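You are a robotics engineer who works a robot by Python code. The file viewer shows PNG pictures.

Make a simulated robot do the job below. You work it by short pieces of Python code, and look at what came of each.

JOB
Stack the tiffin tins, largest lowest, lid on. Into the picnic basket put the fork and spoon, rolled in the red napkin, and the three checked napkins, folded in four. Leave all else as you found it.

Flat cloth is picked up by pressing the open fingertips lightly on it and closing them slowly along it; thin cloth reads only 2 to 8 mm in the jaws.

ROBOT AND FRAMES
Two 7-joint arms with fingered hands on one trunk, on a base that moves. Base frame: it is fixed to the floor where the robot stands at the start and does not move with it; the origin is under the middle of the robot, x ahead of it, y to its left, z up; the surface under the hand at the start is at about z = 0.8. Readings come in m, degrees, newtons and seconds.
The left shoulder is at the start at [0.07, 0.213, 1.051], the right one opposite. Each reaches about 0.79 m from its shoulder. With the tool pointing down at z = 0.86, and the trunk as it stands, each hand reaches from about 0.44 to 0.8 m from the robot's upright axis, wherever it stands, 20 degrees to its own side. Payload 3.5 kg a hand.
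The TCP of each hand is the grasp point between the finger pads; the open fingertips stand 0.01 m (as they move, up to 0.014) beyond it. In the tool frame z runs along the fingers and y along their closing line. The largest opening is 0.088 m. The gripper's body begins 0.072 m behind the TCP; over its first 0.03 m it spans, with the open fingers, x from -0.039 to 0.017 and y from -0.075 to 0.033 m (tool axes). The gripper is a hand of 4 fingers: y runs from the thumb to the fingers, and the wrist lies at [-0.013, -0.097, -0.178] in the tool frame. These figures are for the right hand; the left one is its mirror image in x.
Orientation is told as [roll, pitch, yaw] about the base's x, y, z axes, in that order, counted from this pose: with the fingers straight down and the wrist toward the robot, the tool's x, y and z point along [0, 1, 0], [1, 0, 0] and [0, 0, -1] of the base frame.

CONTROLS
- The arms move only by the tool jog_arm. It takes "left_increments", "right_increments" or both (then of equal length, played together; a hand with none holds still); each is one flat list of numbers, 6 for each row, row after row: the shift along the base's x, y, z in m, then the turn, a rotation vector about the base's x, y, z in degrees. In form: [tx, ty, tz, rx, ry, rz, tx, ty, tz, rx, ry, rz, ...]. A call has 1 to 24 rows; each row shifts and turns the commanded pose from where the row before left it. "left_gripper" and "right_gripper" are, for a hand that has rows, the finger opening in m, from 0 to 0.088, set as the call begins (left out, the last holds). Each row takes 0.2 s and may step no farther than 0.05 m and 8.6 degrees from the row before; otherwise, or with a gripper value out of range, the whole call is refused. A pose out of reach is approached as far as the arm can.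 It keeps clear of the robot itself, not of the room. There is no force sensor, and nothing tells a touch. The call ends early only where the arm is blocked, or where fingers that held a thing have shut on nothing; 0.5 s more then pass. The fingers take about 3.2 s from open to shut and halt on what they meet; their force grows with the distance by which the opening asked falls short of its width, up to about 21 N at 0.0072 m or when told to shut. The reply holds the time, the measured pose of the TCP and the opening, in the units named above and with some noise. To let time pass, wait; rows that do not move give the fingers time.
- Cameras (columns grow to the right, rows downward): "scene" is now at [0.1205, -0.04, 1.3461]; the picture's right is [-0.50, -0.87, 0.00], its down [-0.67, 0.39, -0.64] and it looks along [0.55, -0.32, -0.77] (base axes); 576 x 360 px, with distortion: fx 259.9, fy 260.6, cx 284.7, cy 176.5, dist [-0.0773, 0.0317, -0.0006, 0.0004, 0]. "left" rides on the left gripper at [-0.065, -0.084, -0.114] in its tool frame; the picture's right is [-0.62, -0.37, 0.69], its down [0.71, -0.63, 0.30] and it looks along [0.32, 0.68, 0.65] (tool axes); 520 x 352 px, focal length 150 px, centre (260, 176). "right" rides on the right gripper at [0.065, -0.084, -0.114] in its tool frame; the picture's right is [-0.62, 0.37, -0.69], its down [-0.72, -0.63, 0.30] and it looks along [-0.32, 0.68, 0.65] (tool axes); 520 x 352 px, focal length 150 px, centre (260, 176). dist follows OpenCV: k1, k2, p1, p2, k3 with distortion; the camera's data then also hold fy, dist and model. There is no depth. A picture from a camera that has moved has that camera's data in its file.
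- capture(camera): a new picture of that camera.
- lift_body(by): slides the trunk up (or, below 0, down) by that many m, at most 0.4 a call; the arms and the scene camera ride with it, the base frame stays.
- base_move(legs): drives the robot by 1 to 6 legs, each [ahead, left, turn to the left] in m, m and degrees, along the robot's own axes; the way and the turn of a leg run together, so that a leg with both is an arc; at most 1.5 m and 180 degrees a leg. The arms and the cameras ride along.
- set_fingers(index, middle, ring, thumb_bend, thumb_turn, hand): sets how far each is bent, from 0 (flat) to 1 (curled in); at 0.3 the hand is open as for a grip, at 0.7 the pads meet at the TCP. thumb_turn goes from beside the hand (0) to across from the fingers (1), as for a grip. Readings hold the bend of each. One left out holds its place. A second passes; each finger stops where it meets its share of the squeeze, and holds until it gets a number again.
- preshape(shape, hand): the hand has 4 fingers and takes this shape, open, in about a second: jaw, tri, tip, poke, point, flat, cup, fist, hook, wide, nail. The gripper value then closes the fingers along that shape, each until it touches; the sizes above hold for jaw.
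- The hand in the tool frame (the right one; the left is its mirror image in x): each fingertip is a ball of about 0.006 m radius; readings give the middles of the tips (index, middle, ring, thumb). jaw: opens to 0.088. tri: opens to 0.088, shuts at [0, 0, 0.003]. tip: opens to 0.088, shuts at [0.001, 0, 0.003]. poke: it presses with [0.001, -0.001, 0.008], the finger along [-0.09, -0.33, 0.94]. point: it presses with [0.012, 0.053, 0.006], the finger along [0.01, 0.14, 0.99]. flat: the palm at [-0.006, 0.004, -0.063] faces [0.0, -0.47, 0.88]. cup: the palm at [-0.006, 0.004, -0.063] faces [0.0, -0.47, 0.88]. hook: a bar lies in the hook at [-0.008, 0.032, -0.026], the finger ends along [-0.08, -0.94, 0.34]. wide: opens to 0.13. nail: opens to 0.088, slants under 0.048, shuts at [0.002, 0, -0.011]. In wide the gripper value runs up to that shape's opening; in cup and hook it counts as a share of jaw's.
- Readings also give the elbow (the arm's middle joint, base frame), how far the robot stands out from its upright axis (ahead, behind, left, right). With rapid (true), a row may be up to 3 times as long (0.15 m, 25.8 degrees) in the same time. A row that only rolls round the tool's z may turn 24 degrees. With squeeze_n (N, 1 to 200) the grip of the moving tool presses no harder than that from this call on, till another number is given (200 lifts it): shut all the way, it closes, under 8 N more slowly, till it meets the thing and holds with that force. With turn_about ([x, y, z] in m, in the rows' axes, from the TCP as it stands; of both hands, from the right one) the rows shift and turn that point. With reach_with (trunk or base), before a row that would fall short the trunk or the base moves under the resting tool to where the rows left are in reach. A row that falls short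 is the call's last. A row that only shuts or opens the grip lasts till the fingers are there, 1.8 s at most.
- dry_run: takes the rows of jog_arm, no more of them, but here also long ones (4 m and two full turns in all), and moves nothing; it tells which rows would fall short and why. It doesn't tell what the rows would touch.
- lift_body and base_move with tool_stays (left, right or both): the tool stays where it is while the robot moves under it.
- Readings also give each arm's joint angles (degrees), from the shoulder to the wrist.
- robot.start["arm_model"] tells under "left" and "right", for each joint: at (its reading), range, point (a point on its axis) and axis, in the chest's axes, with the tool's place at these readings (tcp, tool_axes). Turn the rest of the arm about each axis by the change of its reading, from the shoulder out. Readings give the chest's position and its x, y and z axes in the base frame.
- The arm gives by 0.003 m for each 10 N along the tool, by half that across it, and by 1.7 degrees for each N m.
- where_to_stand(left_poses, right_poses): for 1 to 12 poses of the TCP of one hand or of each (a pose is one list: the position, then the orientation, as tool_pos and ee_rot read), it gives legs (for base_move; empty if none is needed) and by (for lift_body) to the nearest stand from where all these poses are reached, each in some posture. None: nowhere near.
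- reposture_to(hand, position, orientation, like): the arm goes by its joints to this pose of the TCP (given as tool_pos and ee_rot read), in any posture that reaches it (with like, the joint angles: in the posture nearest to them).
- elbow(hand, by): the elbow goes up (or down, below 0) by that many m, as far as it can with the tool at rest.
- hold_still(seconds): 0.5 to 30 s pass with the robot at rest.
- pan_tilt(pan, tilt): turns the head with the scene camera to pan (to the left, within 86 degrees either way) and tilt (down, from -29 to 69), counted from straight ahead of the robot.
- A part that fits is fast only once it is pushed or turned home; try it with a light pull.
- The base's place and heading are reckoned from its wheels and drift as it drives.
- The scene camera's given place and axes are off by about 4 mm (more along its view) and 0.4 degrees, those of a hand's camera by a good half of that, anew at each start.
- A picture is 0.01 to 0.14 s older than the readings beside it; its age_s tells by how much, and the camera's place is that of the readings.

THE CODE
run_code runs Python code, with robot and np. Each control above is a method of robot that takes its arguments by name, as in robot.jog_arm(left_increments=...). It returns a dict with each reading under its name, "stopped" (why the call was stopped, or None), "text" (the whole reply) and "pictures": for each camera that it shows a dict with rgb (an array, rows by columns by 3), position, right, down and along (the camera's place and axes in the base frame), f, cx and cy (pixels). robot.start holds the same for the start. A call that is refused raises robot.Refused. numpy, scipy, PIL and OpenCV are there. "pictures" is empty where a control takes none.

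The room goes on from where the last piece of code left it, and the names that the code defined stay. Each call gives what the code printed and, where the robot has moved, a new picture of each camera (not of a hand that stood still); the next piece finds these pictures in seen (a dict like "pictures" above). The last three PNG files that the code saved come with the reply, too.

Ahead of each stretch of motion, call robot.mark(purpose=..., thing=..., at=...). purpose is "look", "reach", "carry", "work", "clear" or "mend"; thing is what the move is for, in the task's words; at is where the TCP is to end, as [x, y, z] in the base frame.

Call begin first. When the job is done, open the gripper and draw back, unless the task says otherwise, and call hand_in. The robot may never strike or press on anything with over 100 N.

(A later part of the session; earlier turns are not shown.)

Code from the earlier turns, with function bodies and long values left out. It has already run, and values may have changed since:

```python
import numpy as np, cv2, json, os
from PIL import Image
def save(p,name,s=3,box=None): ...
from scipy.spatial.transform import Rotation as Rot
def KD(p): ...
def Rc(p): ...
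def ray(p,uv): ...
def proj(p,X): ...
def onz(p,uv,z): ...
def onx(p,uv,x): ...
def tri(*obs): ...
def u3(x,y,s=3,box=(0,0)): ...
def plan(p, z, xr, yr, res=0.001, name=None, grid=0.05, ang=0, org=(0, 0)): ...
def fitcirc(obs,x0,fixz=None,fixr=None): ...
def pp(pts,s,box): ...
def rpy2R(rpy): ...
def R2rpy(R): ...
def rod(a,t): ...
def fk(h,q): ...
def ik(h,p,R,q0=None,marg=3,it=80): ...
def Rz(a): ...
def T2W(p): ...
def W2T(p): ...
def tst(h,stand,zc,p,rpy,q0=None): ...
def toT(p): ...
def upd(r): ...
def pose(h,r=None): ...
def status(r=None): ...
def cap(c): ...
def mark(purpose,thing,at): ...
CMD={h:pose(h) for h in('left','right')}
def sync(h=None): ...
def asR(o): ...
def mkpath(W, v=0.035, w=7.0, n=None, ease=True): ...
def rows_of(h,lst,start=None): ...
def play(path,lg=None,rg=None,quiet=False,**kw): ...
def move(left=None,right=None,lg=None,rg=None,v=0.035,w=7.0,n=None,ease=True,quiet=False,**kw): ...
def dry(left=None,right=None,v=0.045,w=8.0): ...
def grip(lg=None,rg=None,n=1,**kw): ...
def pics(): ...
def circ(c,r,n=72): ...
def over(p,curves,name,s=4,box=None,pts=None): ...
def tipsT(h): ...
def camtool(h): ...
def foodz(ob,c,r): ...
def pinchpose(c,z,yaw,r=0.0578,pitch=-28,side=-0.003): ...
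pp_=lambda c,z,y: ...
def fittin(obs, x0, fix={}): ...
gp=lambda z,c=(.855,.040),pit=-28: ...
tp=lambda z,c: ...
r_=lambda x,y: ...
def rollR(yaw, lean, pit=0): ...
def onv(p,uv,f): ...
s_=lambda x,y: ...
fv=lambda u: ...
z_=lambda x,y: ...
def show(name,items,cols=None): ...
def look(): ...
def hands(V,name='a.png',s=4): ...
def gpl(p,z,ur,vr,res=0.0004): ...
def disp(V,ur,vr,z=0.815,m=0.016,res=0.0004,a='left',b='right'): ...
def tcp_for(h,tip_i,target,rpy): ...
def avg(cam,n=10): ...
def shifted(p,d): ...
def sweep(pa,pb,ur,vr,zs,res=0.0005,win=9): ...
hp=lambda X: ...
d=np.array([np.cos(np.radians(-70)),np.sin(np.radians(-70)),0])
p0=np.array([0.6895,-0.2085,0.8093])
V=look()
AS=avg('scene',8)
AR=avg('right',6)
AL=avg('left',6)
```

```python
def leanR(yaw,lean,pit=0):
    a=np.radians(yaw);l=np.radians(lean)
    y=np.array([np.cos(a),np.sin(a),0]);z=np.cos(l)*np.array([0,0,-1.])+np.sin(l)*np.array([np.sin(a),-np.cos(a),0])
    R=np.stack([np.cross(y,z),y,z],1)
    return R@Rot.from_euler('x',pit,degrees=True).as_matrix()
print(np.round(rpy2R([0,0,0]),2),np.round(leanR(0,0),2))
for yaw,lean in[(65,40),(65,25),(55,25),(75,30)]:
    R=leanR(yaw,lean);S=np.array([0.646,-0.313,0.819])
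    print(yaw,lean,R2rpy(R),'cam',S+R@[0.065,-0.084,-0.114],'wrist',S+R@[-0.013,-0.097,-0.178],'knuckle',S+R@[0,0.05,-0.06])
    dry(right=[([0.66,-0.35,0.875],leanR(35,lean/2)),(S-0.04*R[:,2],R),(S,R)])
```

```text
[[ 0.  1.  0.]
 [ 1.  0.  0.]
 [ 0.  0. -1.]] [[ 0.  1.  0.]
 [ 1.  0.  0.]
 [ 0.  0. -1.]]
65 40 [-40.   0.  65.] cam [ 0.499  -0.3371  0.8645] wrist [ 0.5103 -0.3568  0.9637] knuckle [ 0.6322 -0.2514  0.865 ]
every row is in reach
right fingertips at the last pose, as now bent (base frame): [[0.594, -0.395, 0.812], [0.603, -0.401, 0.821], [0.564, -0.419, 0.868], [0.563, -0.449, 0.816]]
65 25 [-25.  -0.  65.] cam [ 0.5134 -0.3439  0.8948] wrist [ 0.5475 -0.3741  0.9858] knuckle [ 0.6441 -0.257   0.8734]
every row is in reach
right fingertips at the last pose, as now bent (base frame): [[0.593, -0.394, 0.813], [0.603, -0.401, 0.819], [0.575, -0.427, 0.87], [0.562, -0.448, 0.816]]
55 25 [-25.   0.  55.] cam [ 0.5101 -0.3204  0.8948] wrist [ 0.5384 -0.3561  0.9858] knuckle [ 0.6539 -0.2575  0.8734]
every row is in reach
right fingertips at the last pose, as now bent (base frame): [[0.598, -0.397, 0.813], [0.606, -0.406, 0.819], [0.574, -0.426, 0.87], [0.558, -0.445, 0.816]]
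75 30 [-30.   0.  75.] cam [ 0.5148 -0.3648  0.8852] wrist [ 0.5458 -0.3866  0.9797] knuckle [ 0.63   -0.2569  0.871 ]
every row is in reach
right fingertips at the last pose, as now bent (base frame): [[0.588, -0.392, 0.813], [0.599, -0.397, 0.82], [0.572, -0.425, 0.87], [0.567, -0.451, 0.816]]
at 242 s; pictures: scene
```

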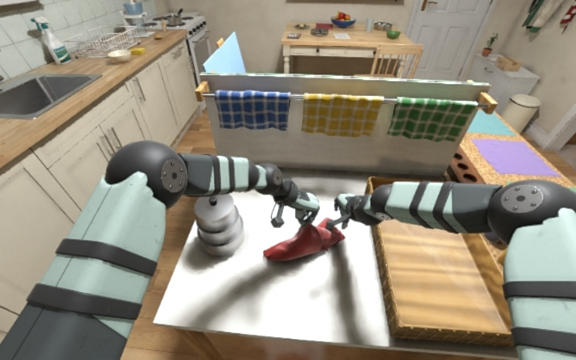

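```python
RC=leanR(72,42,-12);S=np.array([0.646,-0.313,0.819])
mark('mend','red napkin',S)
move(right=[([0.66,-0.365,0.885],leanR(32,16,-8)),([0.615,-0.335,0.865],leanR(58,34,-11)),(S-0.042*RC[:,2],RC)],rg=0.03,squeeze_n=200,w=8)
status();print(tipsT('right'))
V=look()
show('a.png',[(V['left'],(240,110,400,270),5.5),(V['right'],(140,100,340,300),4.4)])
save(V['scene'],'s.png',9,(260,200,380,290))
```

```text
right rows 11 at [ 0.616  -0.3133  0.8491] [-42.5  -8.7  80.2] w 0.0294 err [-1.1 -0.5 -0.4] 0.3 t 245.1
t 245.1 stopped None base [ 0.0771 -0.2227] 0.0 zc 1.1697
  left [ 0.6545 -0.2332  0.9052] [  0.1   0.2 -70.2] w 0.0 jaw q [114.5, -1.8, 18.0, 73.0, -18.2, -23.3, -53.3] elb [ 0.43 -0.03  1.27]
  right [ 0.616  -0.3133  0.8491] [-42.5  -8.7  80.2] w 0.0294 tri q [106.8, 19.9, 14.1, 107.2, -37.3, 28.8, -123.0] elb [ 0.42 -0.53  1.22]
[[ 0.6169 -0.2918  0.8455]
 [ 0.6262 -0.2948  0.8555]
 [ 0.5982 -0.3234  0.8964]
 [ 0.614  -0.3337  0.844 ]]
at 245 s; pictures: scene, right, a.png, s.png
```

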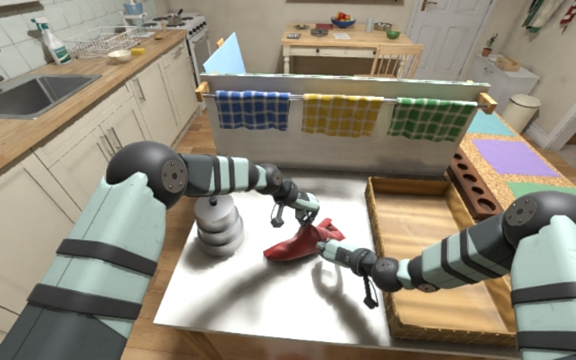

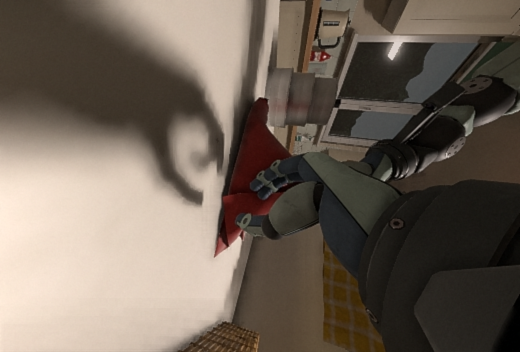

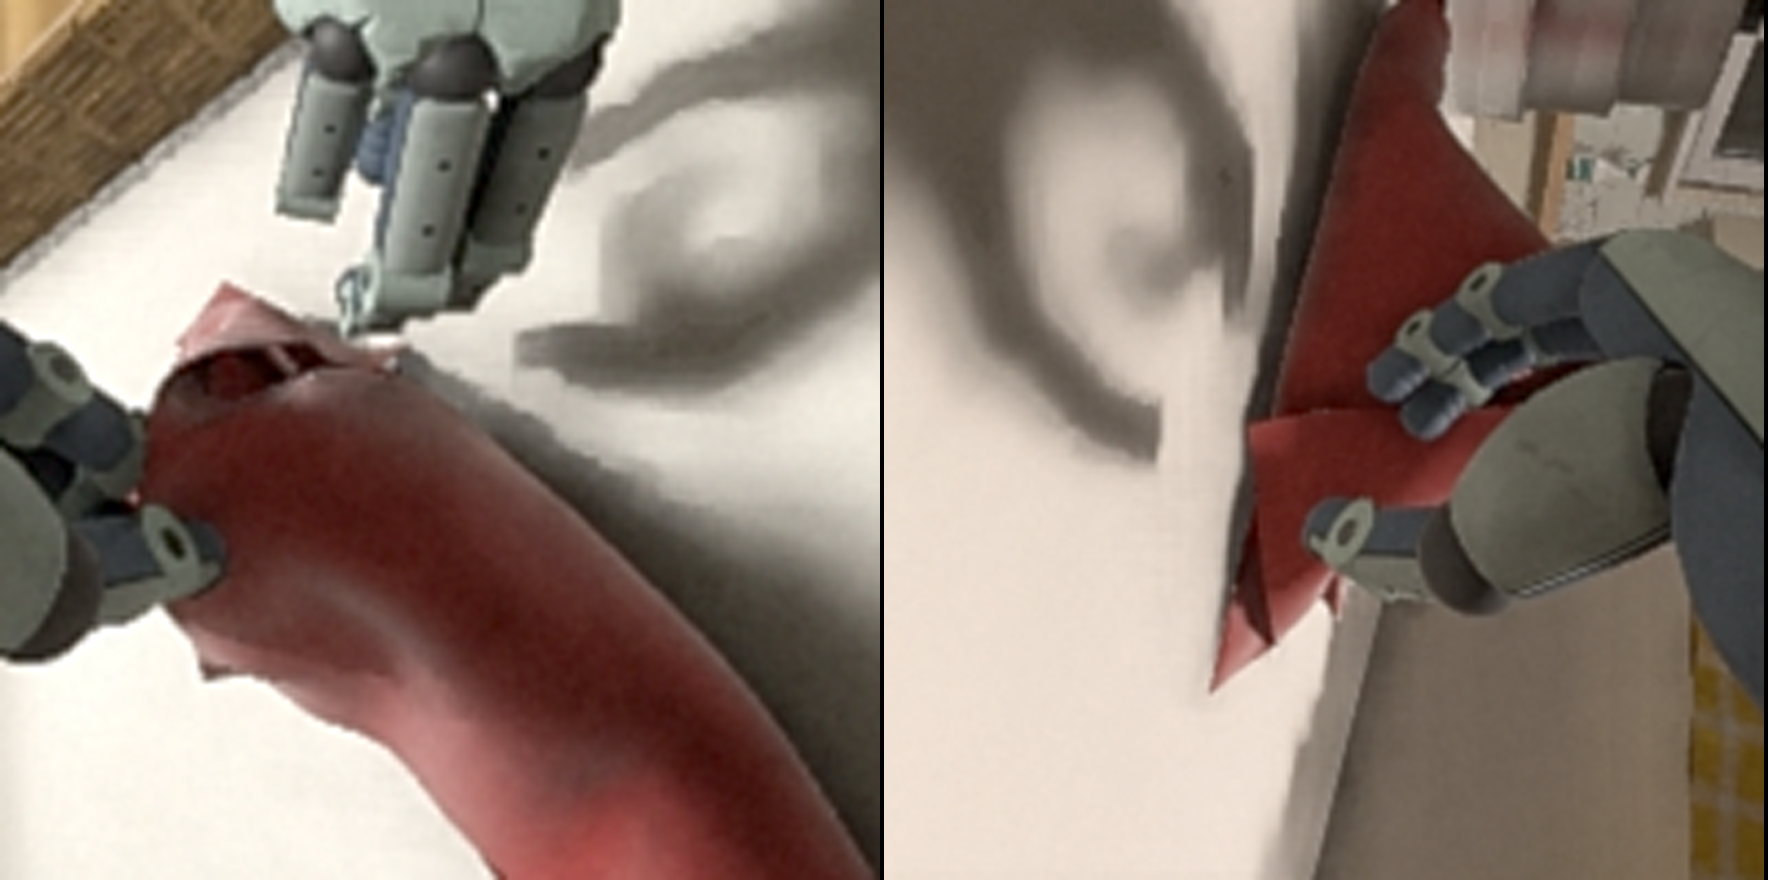

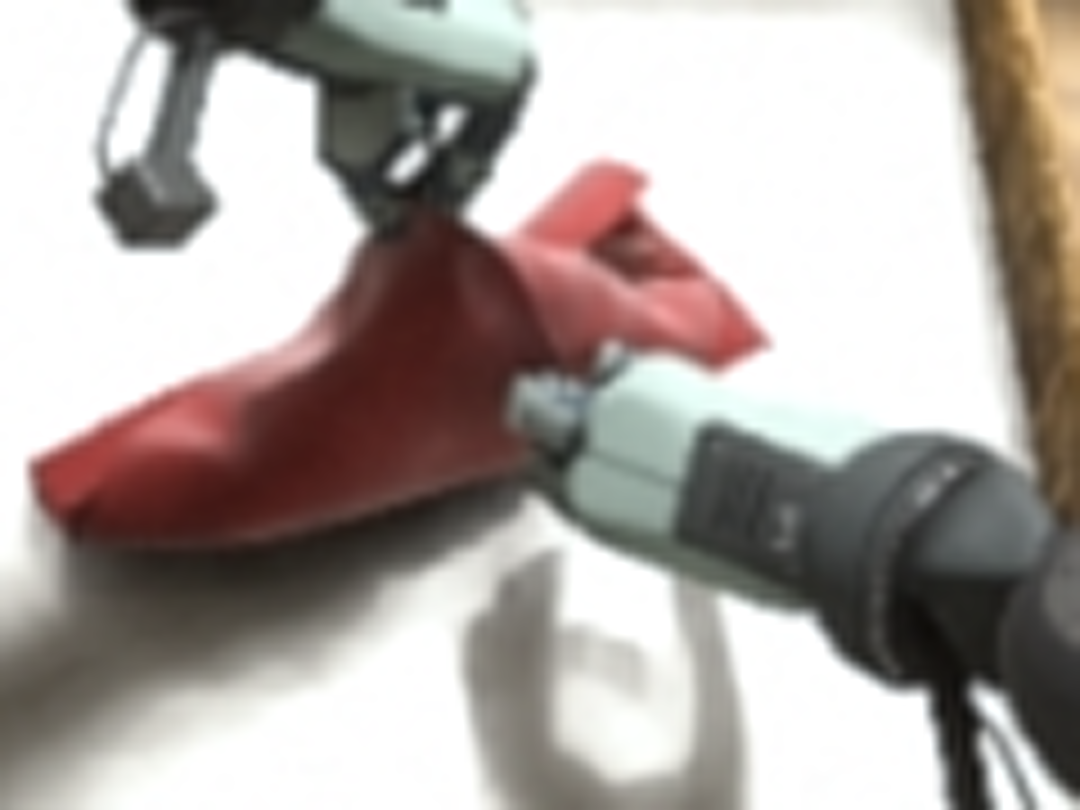

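```python
def curve3(pa,pts,pb,poly):
    poly=np.array(poly,float);t=np.linspace(0,len(poly)-1,80)
    Q=np.stack([np.interp(t,np.arange(len(poly)),poly[:,k]) for k in(0,1)],1)
    for a in pts:
        rs=[tri((pa,a),(pb,tuple(q))) for q in Q];i=np.argmin([r[1][0] for r in rs]);print(a,rs[i])
print(tri((V['right'],(223.2,197)),(AR,(134.3,245.3))))
curve3(V['right'],[(230,195.5),(239.1,192.7),(257.3,192.5),(280,192)],AR,[(134.3,245.3),(134.5,229),(141.3,214),(143.5,185),(146,150)])
curve3(V['right'],[(223.5,210),(225,225),(227,240)],AR,[(134.3,245.3),(155,238.5),(190,240),(205,235),(213,225)])
```

```text
(array([ 0.6387, -0.3023,  0.8089]), [0.0018, 0.0018])
(230, 195.5) (array([ 0.6486, -0.2915,  0.812 ]), [0.0, 0.0])
(239.1, 192.7) (array([ 0.6621, -0.2774,  0.8181]), [0.0, 0.0])
(257.3, 192.5) (array([ 0.6573, -0.2745,  0.8445]), [0.0001, 0.0001])
(280, 192) (array([ 0.653 , -0.2698,  0.8753]), [0.0, 0.0])
(223.5, 210) (array([ 0.653 , -0.3108,  0.8094]), [0.0001, 0.0001])
(225, 225) (array([ 0.6642, -0.3253,  0.8144]), [0.0001, 0.0001])
(227, 240) (array([ 0.6799, -0.3386,  0.8187]), [0.0001, 0.0001])
at 245 s; pictures: none, as the robot has not moved
```

```python
H1=np.array([[0.6387,-0.3023,0.8089],[0.6486,-0.2915,0.812],[0.6621,-0.2774,0.8181],[0.6573,-0.2745,0.8445],[0.653,-0.2698,0.8753]])
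S1=np.array([[0.6387,-0.3023,0.8089],[0.653,-0.3108,0.8094],[0.6642,-0.3253,0.8144],[0.6799,-0.3386,0.8187]])
H2=np.array([[0.6402,-0.3042,0.8053],[0.6467,-0.2868,0.848]])
def drawon(p,curves,box,s):
    im=cv2.resize(np.ascontiguousarray(p['rgb'][box[1]:box[3],box[0]:box[2]]),None,fx=s,fy=s,interpolation=cv2.INTER_CUBIC)
    for c,col in curves:
        q=(np.array([proj(p,x) for x in c]).reshape(-1,2)-box[:2]+0.5)*s
        cv2.polylines(im,[q.astype('i4')],False,col,1)
        for x in q: cv2.circle(im,tuple(x.astype(int)),3,col,-1)
    return im
cs=[(H1,(0,255,0)),(S1,(0,255,255)),(H2,(255,255,0))]
a=drawon(shifted(AL,[0.0095,-0.004,0]),cs,(255,145,335,225),8)
b=drawon(AS,cs,(305,222,345,262),16)
c=drawon(V['right'],cs,(205,175,285,255),8)
Image.fromarray(np.hstack([a,b,c])).save('a.png')
```

```text
at 245 s; pictures: a.png
```

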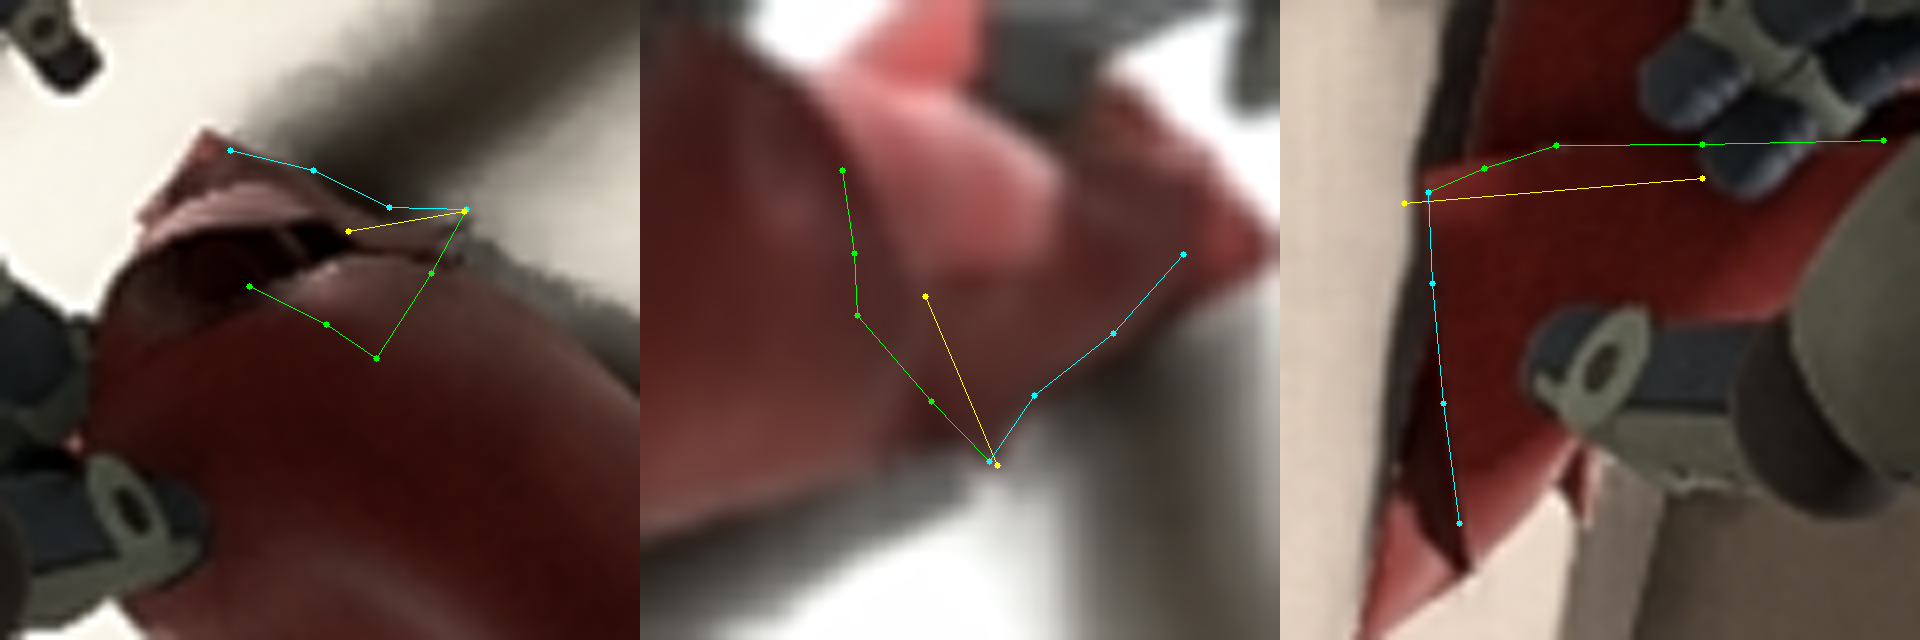

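```python
curve3(V['right'],[(223.2,197),(230,195.5),(239.1,192.7),(250,192.5),(257.3,192.5),(280,192)],shifted(AL,[0.0095,-0.004,0]),[(313.5,172),(310,175.4),(298.5,175),(294,173),(284,174),(274,178)])
```

```text
(223.2, 197) (array([ 0.6392, -0.3   ,  0.808 ]), [0.0, 0.0])
(230, 195.5) (array([ 0.6424, -0.2946,  0.8143]), [0.0, 0.0])
(239.1, 192.7) (array([ 0.6412, -0.289 ,  0.8249]), [0.0, 0.0])
(250, 192.5) (array([ 0.6424, -0.285 ,  0.8381]), [0.0, 0.0])
(257.3, 192.5) (array([ 0.6436, -0.2825,  0.8471]), [0.0001, 0.0001])
(280, 192) (array([ 0.6443, -0.2751,  0.8754]), [0.0001, 0.0001])
at 245 s; pictures: none, as the robot has not moved
```

```python
mark('mend','red napkin',[0.65,-0.289,0.82])
move(right=[([0.629,-0.297,0.829],None),([0.6475,-0.298,0.8206],None),([0.648,-0.3035,0.8206],None)],n=5)
V=look()
show('a.png',[(V['left'],(240,110,400,270),5.5),(V['right'],(180,140,320,280),6.3)])
```

```text
right rows 5 at [ 0.6465 -0.3038  0.8203] [-42.4  -8.8  80.1] w 0.0297 err [-1.5 -0.3 -0.3] 0.2 t 246.5
at 247 s; pictures: scene, right, a.png
```

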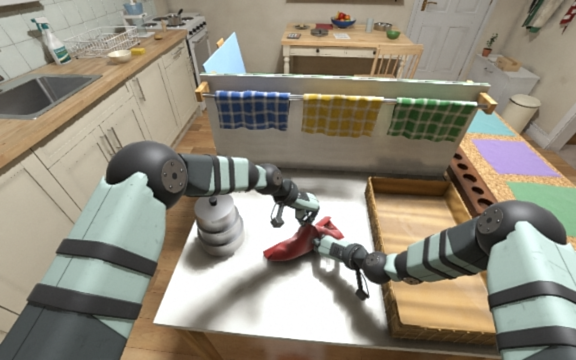

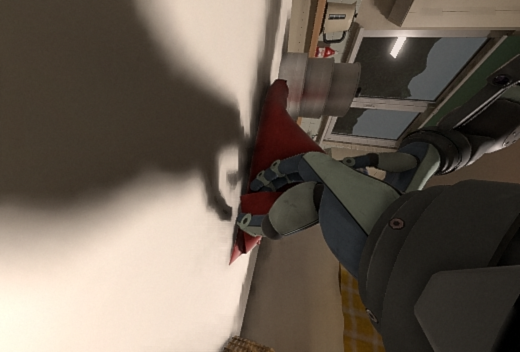

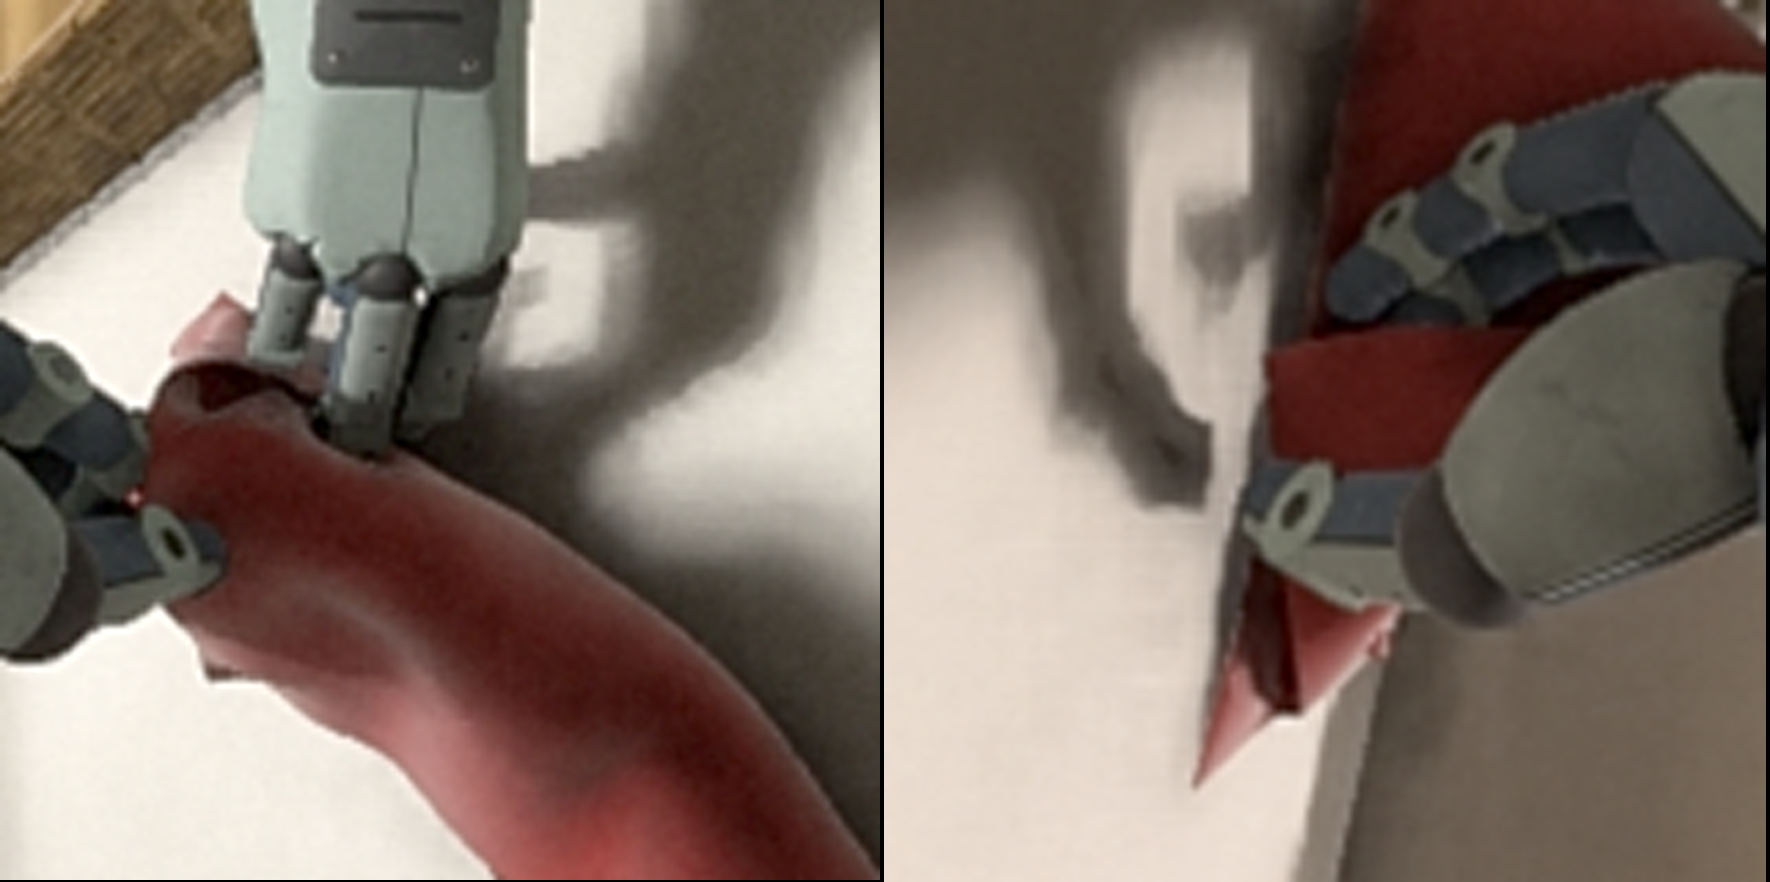

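```python
p=CMD['right'][0]
move(right=[(p+RC[:,1]*0.010+[0.001,0,0.001],None)],rg=0,n=9,ease=False,squeeze_n=10)
print(tipsT('right'))
mark('mend','red napkin',[0.635,-0.325,0.86])
move(right=[([0.640,-0.305,0.835],None),([0.635,-0.325,0.862],leanR(62,32,-10))],n=5)
V=look()
show('a.png',[(V['left'],(200,60,440,300),3.7),(V['right'],(180,100,360,280),5)])
save(V['scene'],'s.png',9,(260,195,380,285))
```

```text
right rows 9 at [ 0.6495 -0.2941  0.8233] [-42.4  -8.8  80.1] w 0.0 err [-1.2 -0.4  0.2] 0.2 t 248.9
[[ 0.6461 -0.293   0.817 ]
 [ 0.6564 -0.2944  0.8238]
 [ 0.6288 -0.3045  0.8739]
 [ 0.6504 -0.3018  0.8194]]
right rows 5 at [ 0.6335 -0.3254  0.8617] [-32.3  -8.6  67.4] w 0.0 err [-1.5 -0.4 -0.3] 0.2 t 250.3
at 250 s; pictures: scene, right, a.png, s.png
```

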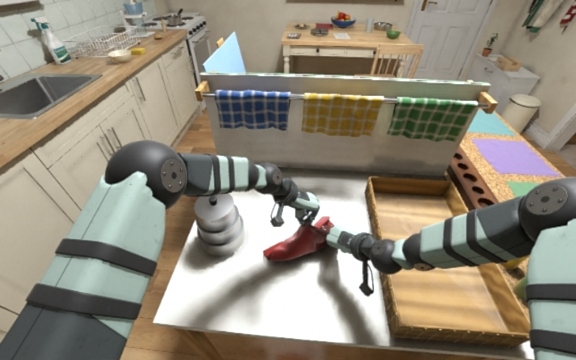

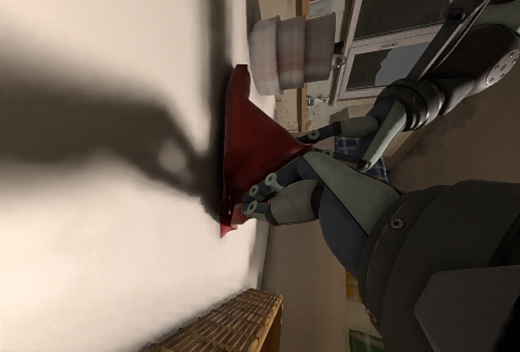

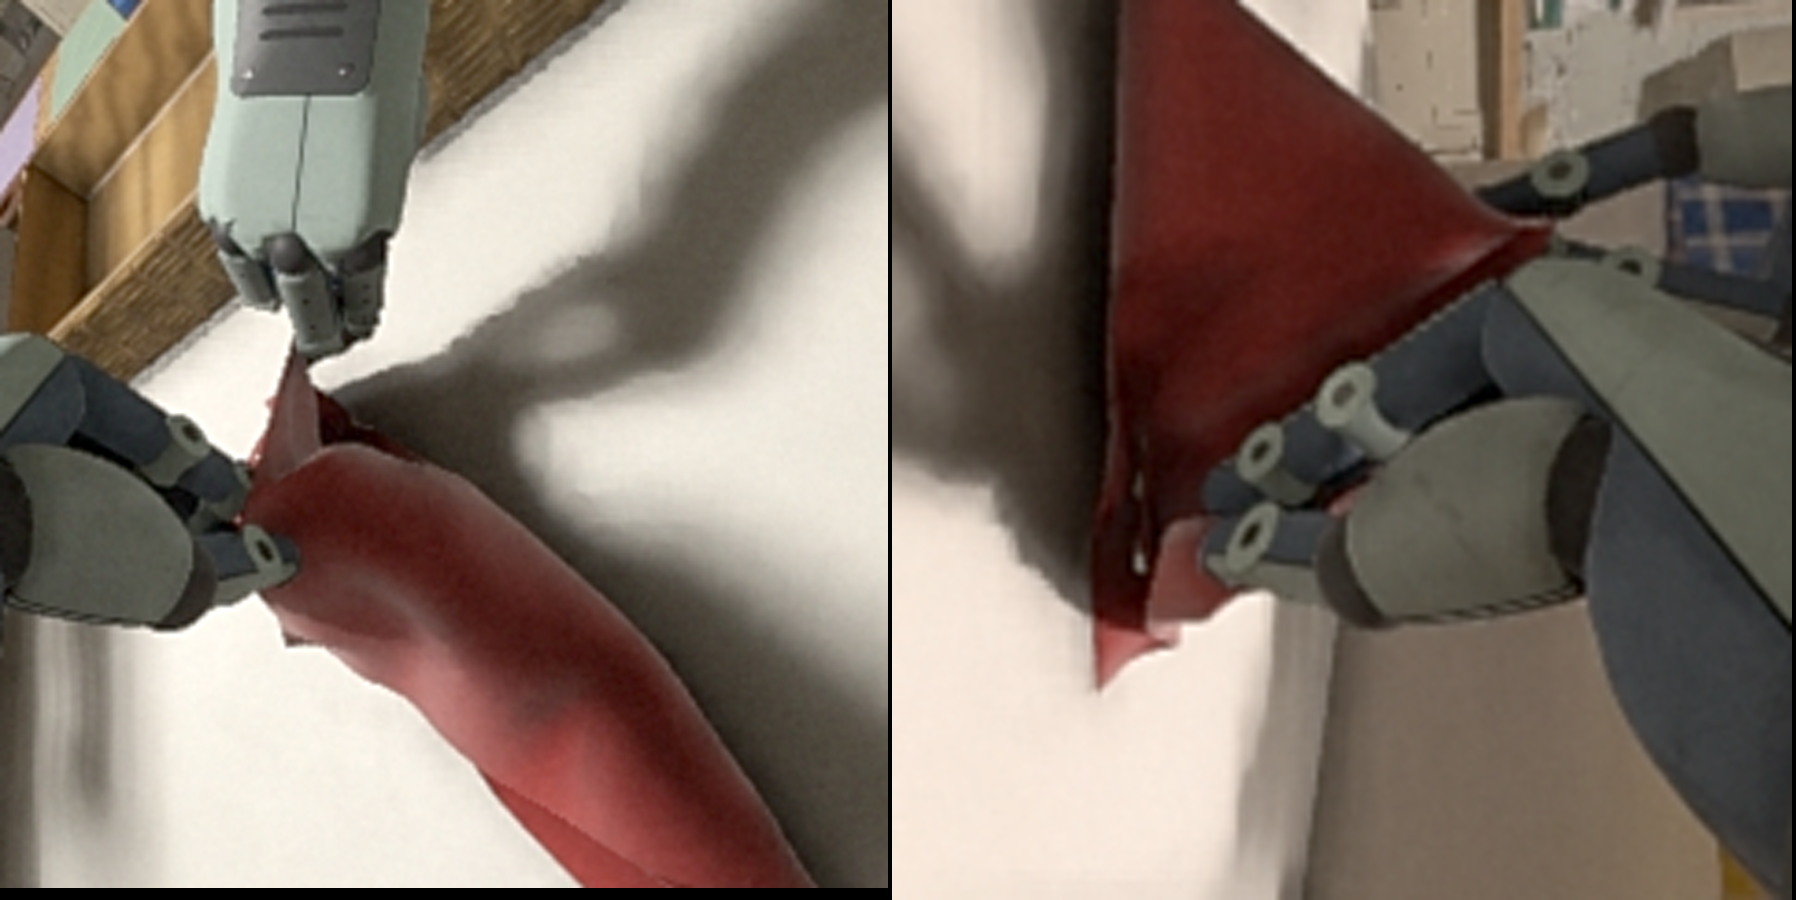

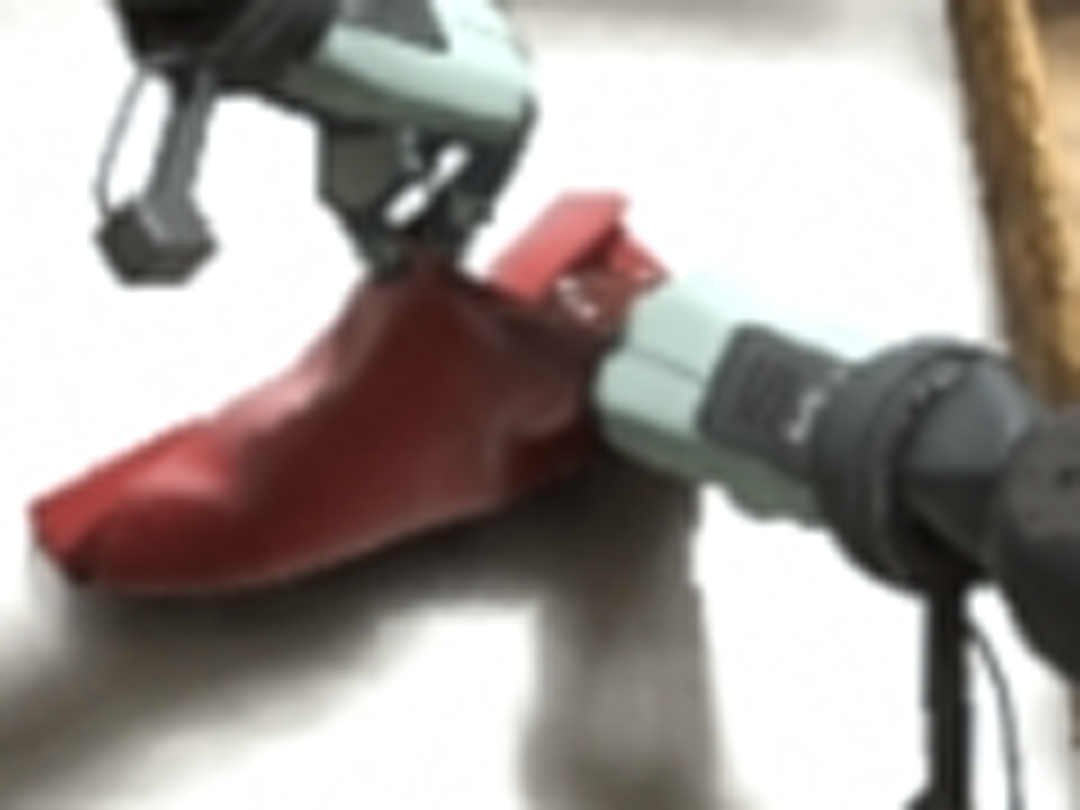

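```python
mark('mend','red napkin',[0.69,-0.345,0.905])
move(right=[([0.655,-0.345,0.890],leanR(52,20,-8)),([0.690,-0.345,0.908],leanR(42,10,-6))],n=6)
V=look()
AR=avg('right',5);AR['rgb']=(255*(AR['rgb']/255).clip(0,1)**0.7).astype('u1')
show('a.png',[(V['left'],(200,60,440,300),3.7),(AR,(100,100,330,330),3.9)])
save(V['scene'],'s.png',9,(260,195,380,285))
```

```text
right rows 6 at [ 0.6865 -0.3416  0.9087] [-9.7 -5.8 43.5] w 0.0 err [-3.5  3.4  0.7] 0.6 t 252.0
at 252 s; pictures: scene, right, left, a.png, s.png
```

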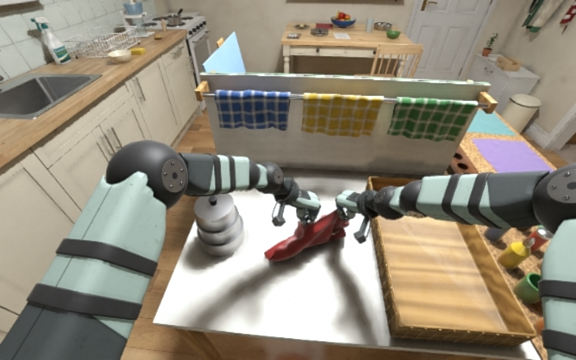

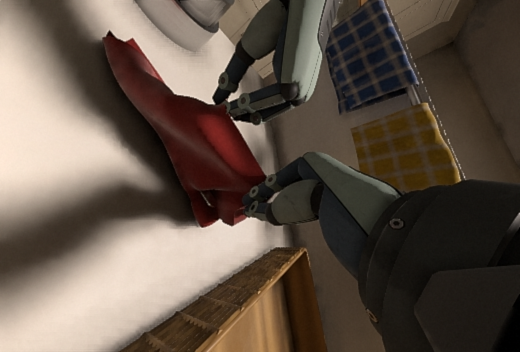

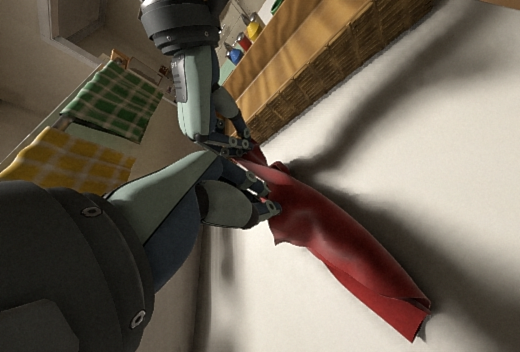

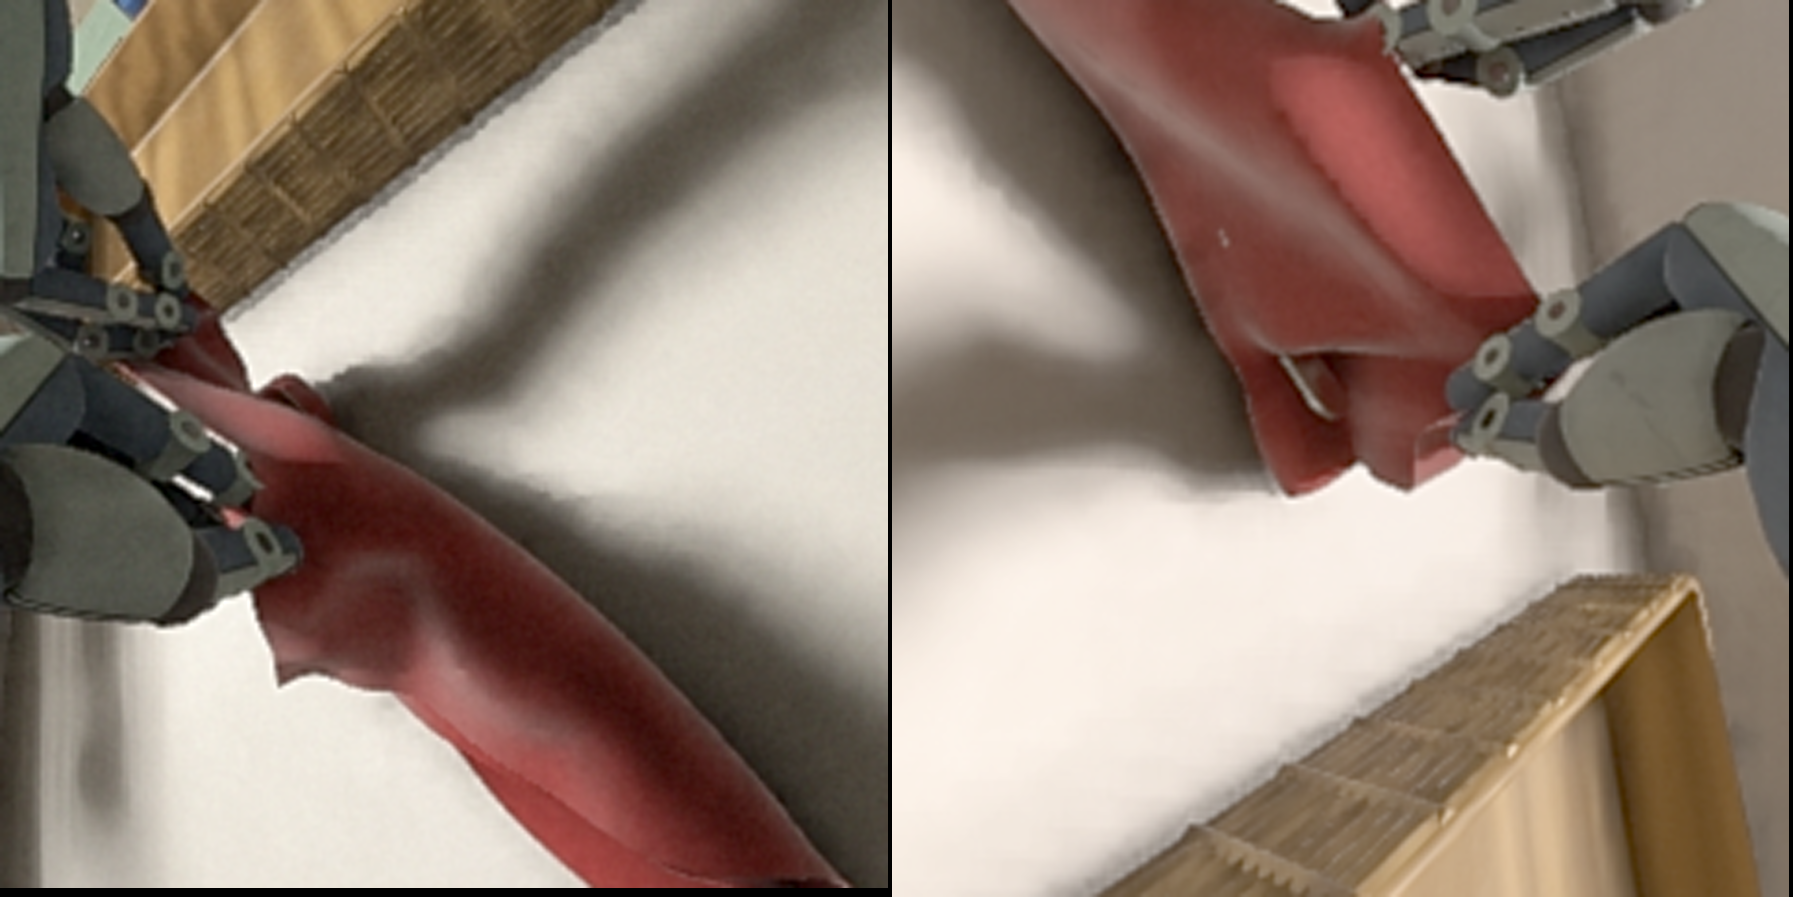

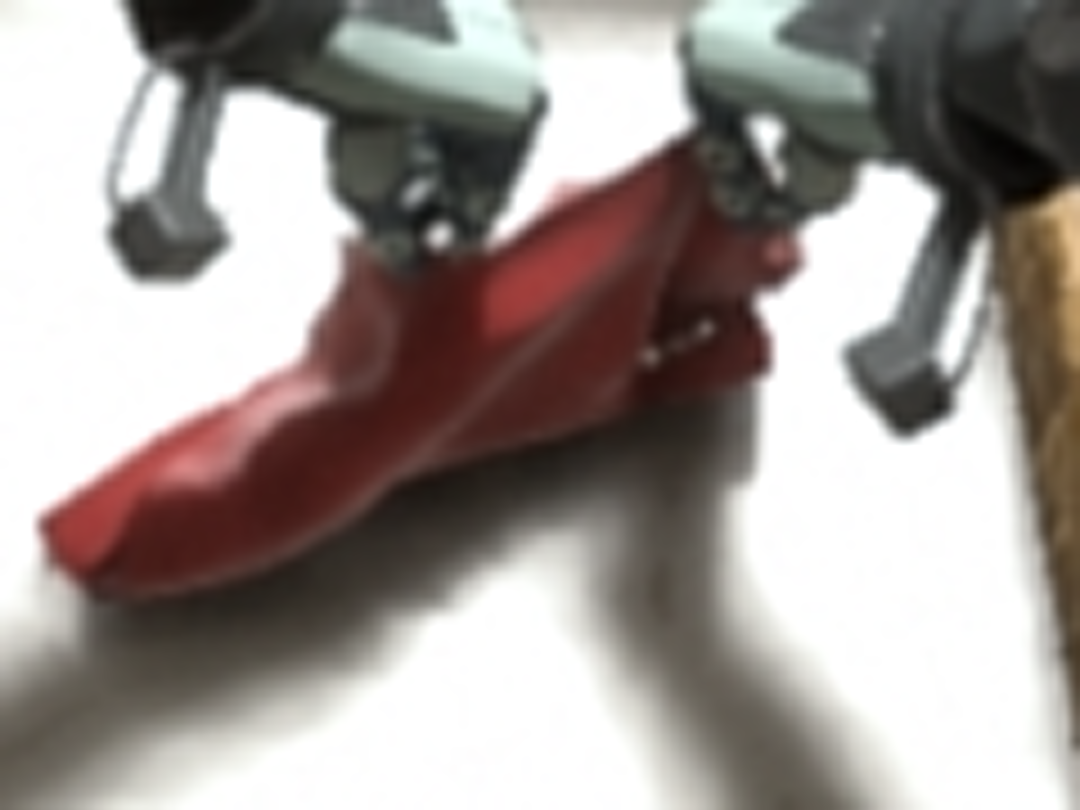

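```python
mark('work','red napkin',[0.73,-0.245,0.83])
L=[([0.668,-0.222,0.893],None),([0.688,-0.205,0.862],None),([0.697,-0.196,0.832],[0,0,-66])]
R=[([0.712,-0.322,0.898],leanR(42,6,-3)),([0.745,-0.303,0.868],leanR(42,2,0)),([0.758,-0.292,0.836],leanR(42,0,2))]
for a,b in zip(L,R): print(np.linalg.norm(np.array(a[0])-b[0]))
print(np.linalg.norm(pose('left')[0]-pose('right')[0]))
dry(left=L,right=R)
move(left=L,right=R,n=9)
V=look()
show('a.png',[(V['left'],(200,60,520,352),3),(V['right'],(0,20,320,312),3)])
save(V['scene'],'s.png',9,(250,190,370,280))
```

```text
0.10936635680134908
0.11352973178863766
0.11381124724736129
0.10985690692896835
every row is in reach
left fingertips at the last pose, as now bent (base frame): [[0.646, -0.325, 0.827], [0.661, -0.315, 0.828], [0.673, -0.309, 0.832], [0.648, -0.312, 0.829]]
right fingertips at the last pose, as now bent (base frame): [[0.688, -0.417, 0.834], [0.699, -0.424, 0.83], [0.703, -0.441, 0.891], [0.688, -0.427, 0.833]]
left rows 9 at [ 0.7012 -0.199   0.8344] [  0.1  -0.2 -65.7] w 0.0 err [ 4.2 -3.   2.4] 0.4 t 254.3
right rows 9 at [ 0.7537 -0.2864  0.8347] [ 0.7  2.  42.8] w 0.0 err [-4.3  5.6 -1.3] 1.0 t 254.3
at 254 s; pictures: scene, right, left, a.png, s.png
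```

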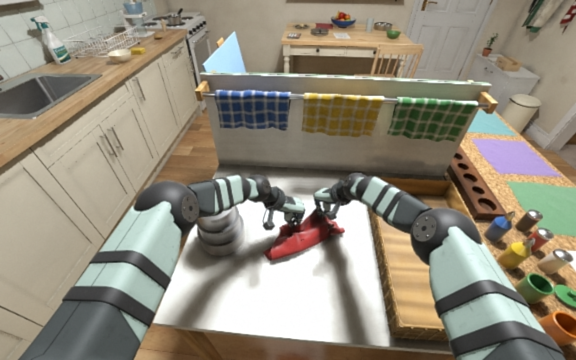

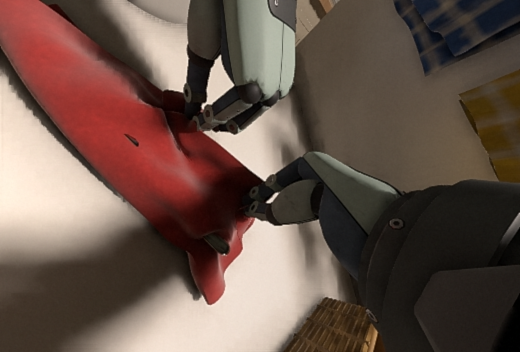

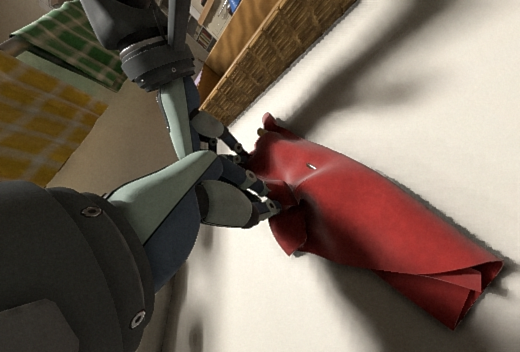

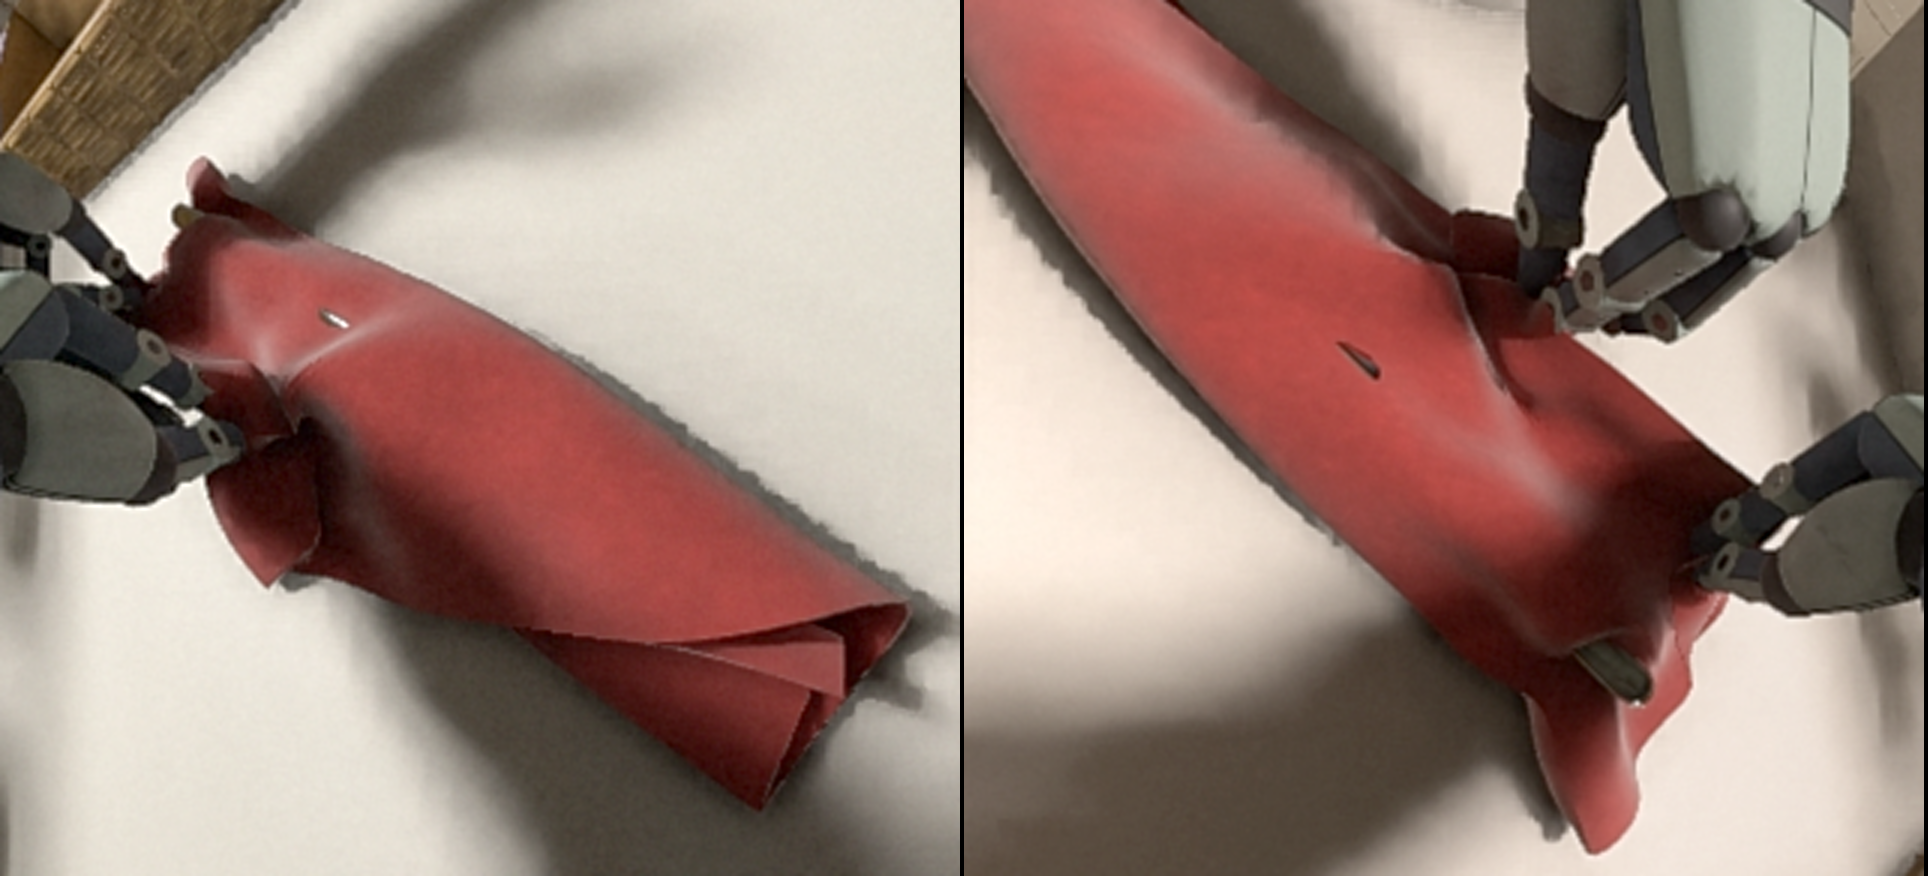

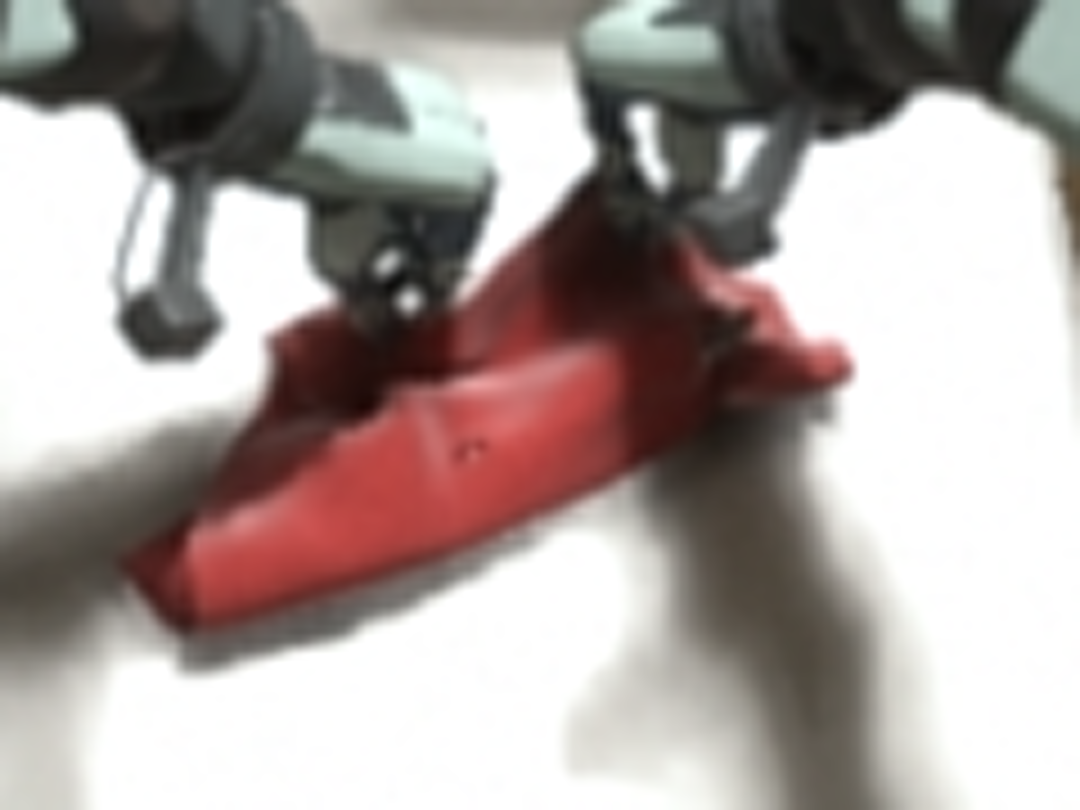

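```python
mark('clear','red napkin',[0.68,-0.17,0.86])
move(left=[([0.702,-0.200,0.829],None)],lg=0.03,n=3,squeeze_n=200)
move(left=[([0.700,-0.192,0.850],None),([0.675,-0.160,0.875],[0,0,-45])],n=5)
status()
V=look()
a=plan(V['left'],0.81,(0.55,0.79),(-0.38,-0.06),0.00036,None,0.02)
b=plan(V['right'],0.81,(0.55,0.79),(-0.38,-0.06),0.00036,None,0.02)
Image.fromarray(np.hstack([a,b])).save('p1.png')
show('a.png',[(V['left'],(200,60,520,352),3),(V['right'],(0,0,320,312),2.8)])
```

```text
left rows 3 at [ 0.7021 -0.2004  0.8285] [ -0.2   0.1 -66.2] w 0.0304 err [ 0.1 -0.4 -0.5] 0.3 t 255.4
left rows 5 at [ 0.675  -0.161   0.8742] [  0.3   0.2 -45. ] w 0.0308 err [-0.  -1.  -0.8] 0.4 t 257.5
t 257.5 stopped None base [ 0.0771 -0.2227] 0.0 zc 1.1697
  left [ 0.675  -0.161   0.8742] [  0.3   0.2 -45. ] w 0.0308 jaw q [114.4, 5.2, 18.4, 81.8, -6.7, -6.8, -44.1] elb [0.43 0.01 1.27]
  right [ 0.758  -0.2908  0.8354] [ 0.2  1.8 42.1] w 0.0 tri q [92.2, 2.0, 30.3, 40.0, 4.6, -27.2, -52.7] elb [ 0.44 -0.43  1.16]
at 257 s; pictures: scene, right, left, p1.png, a.png
```

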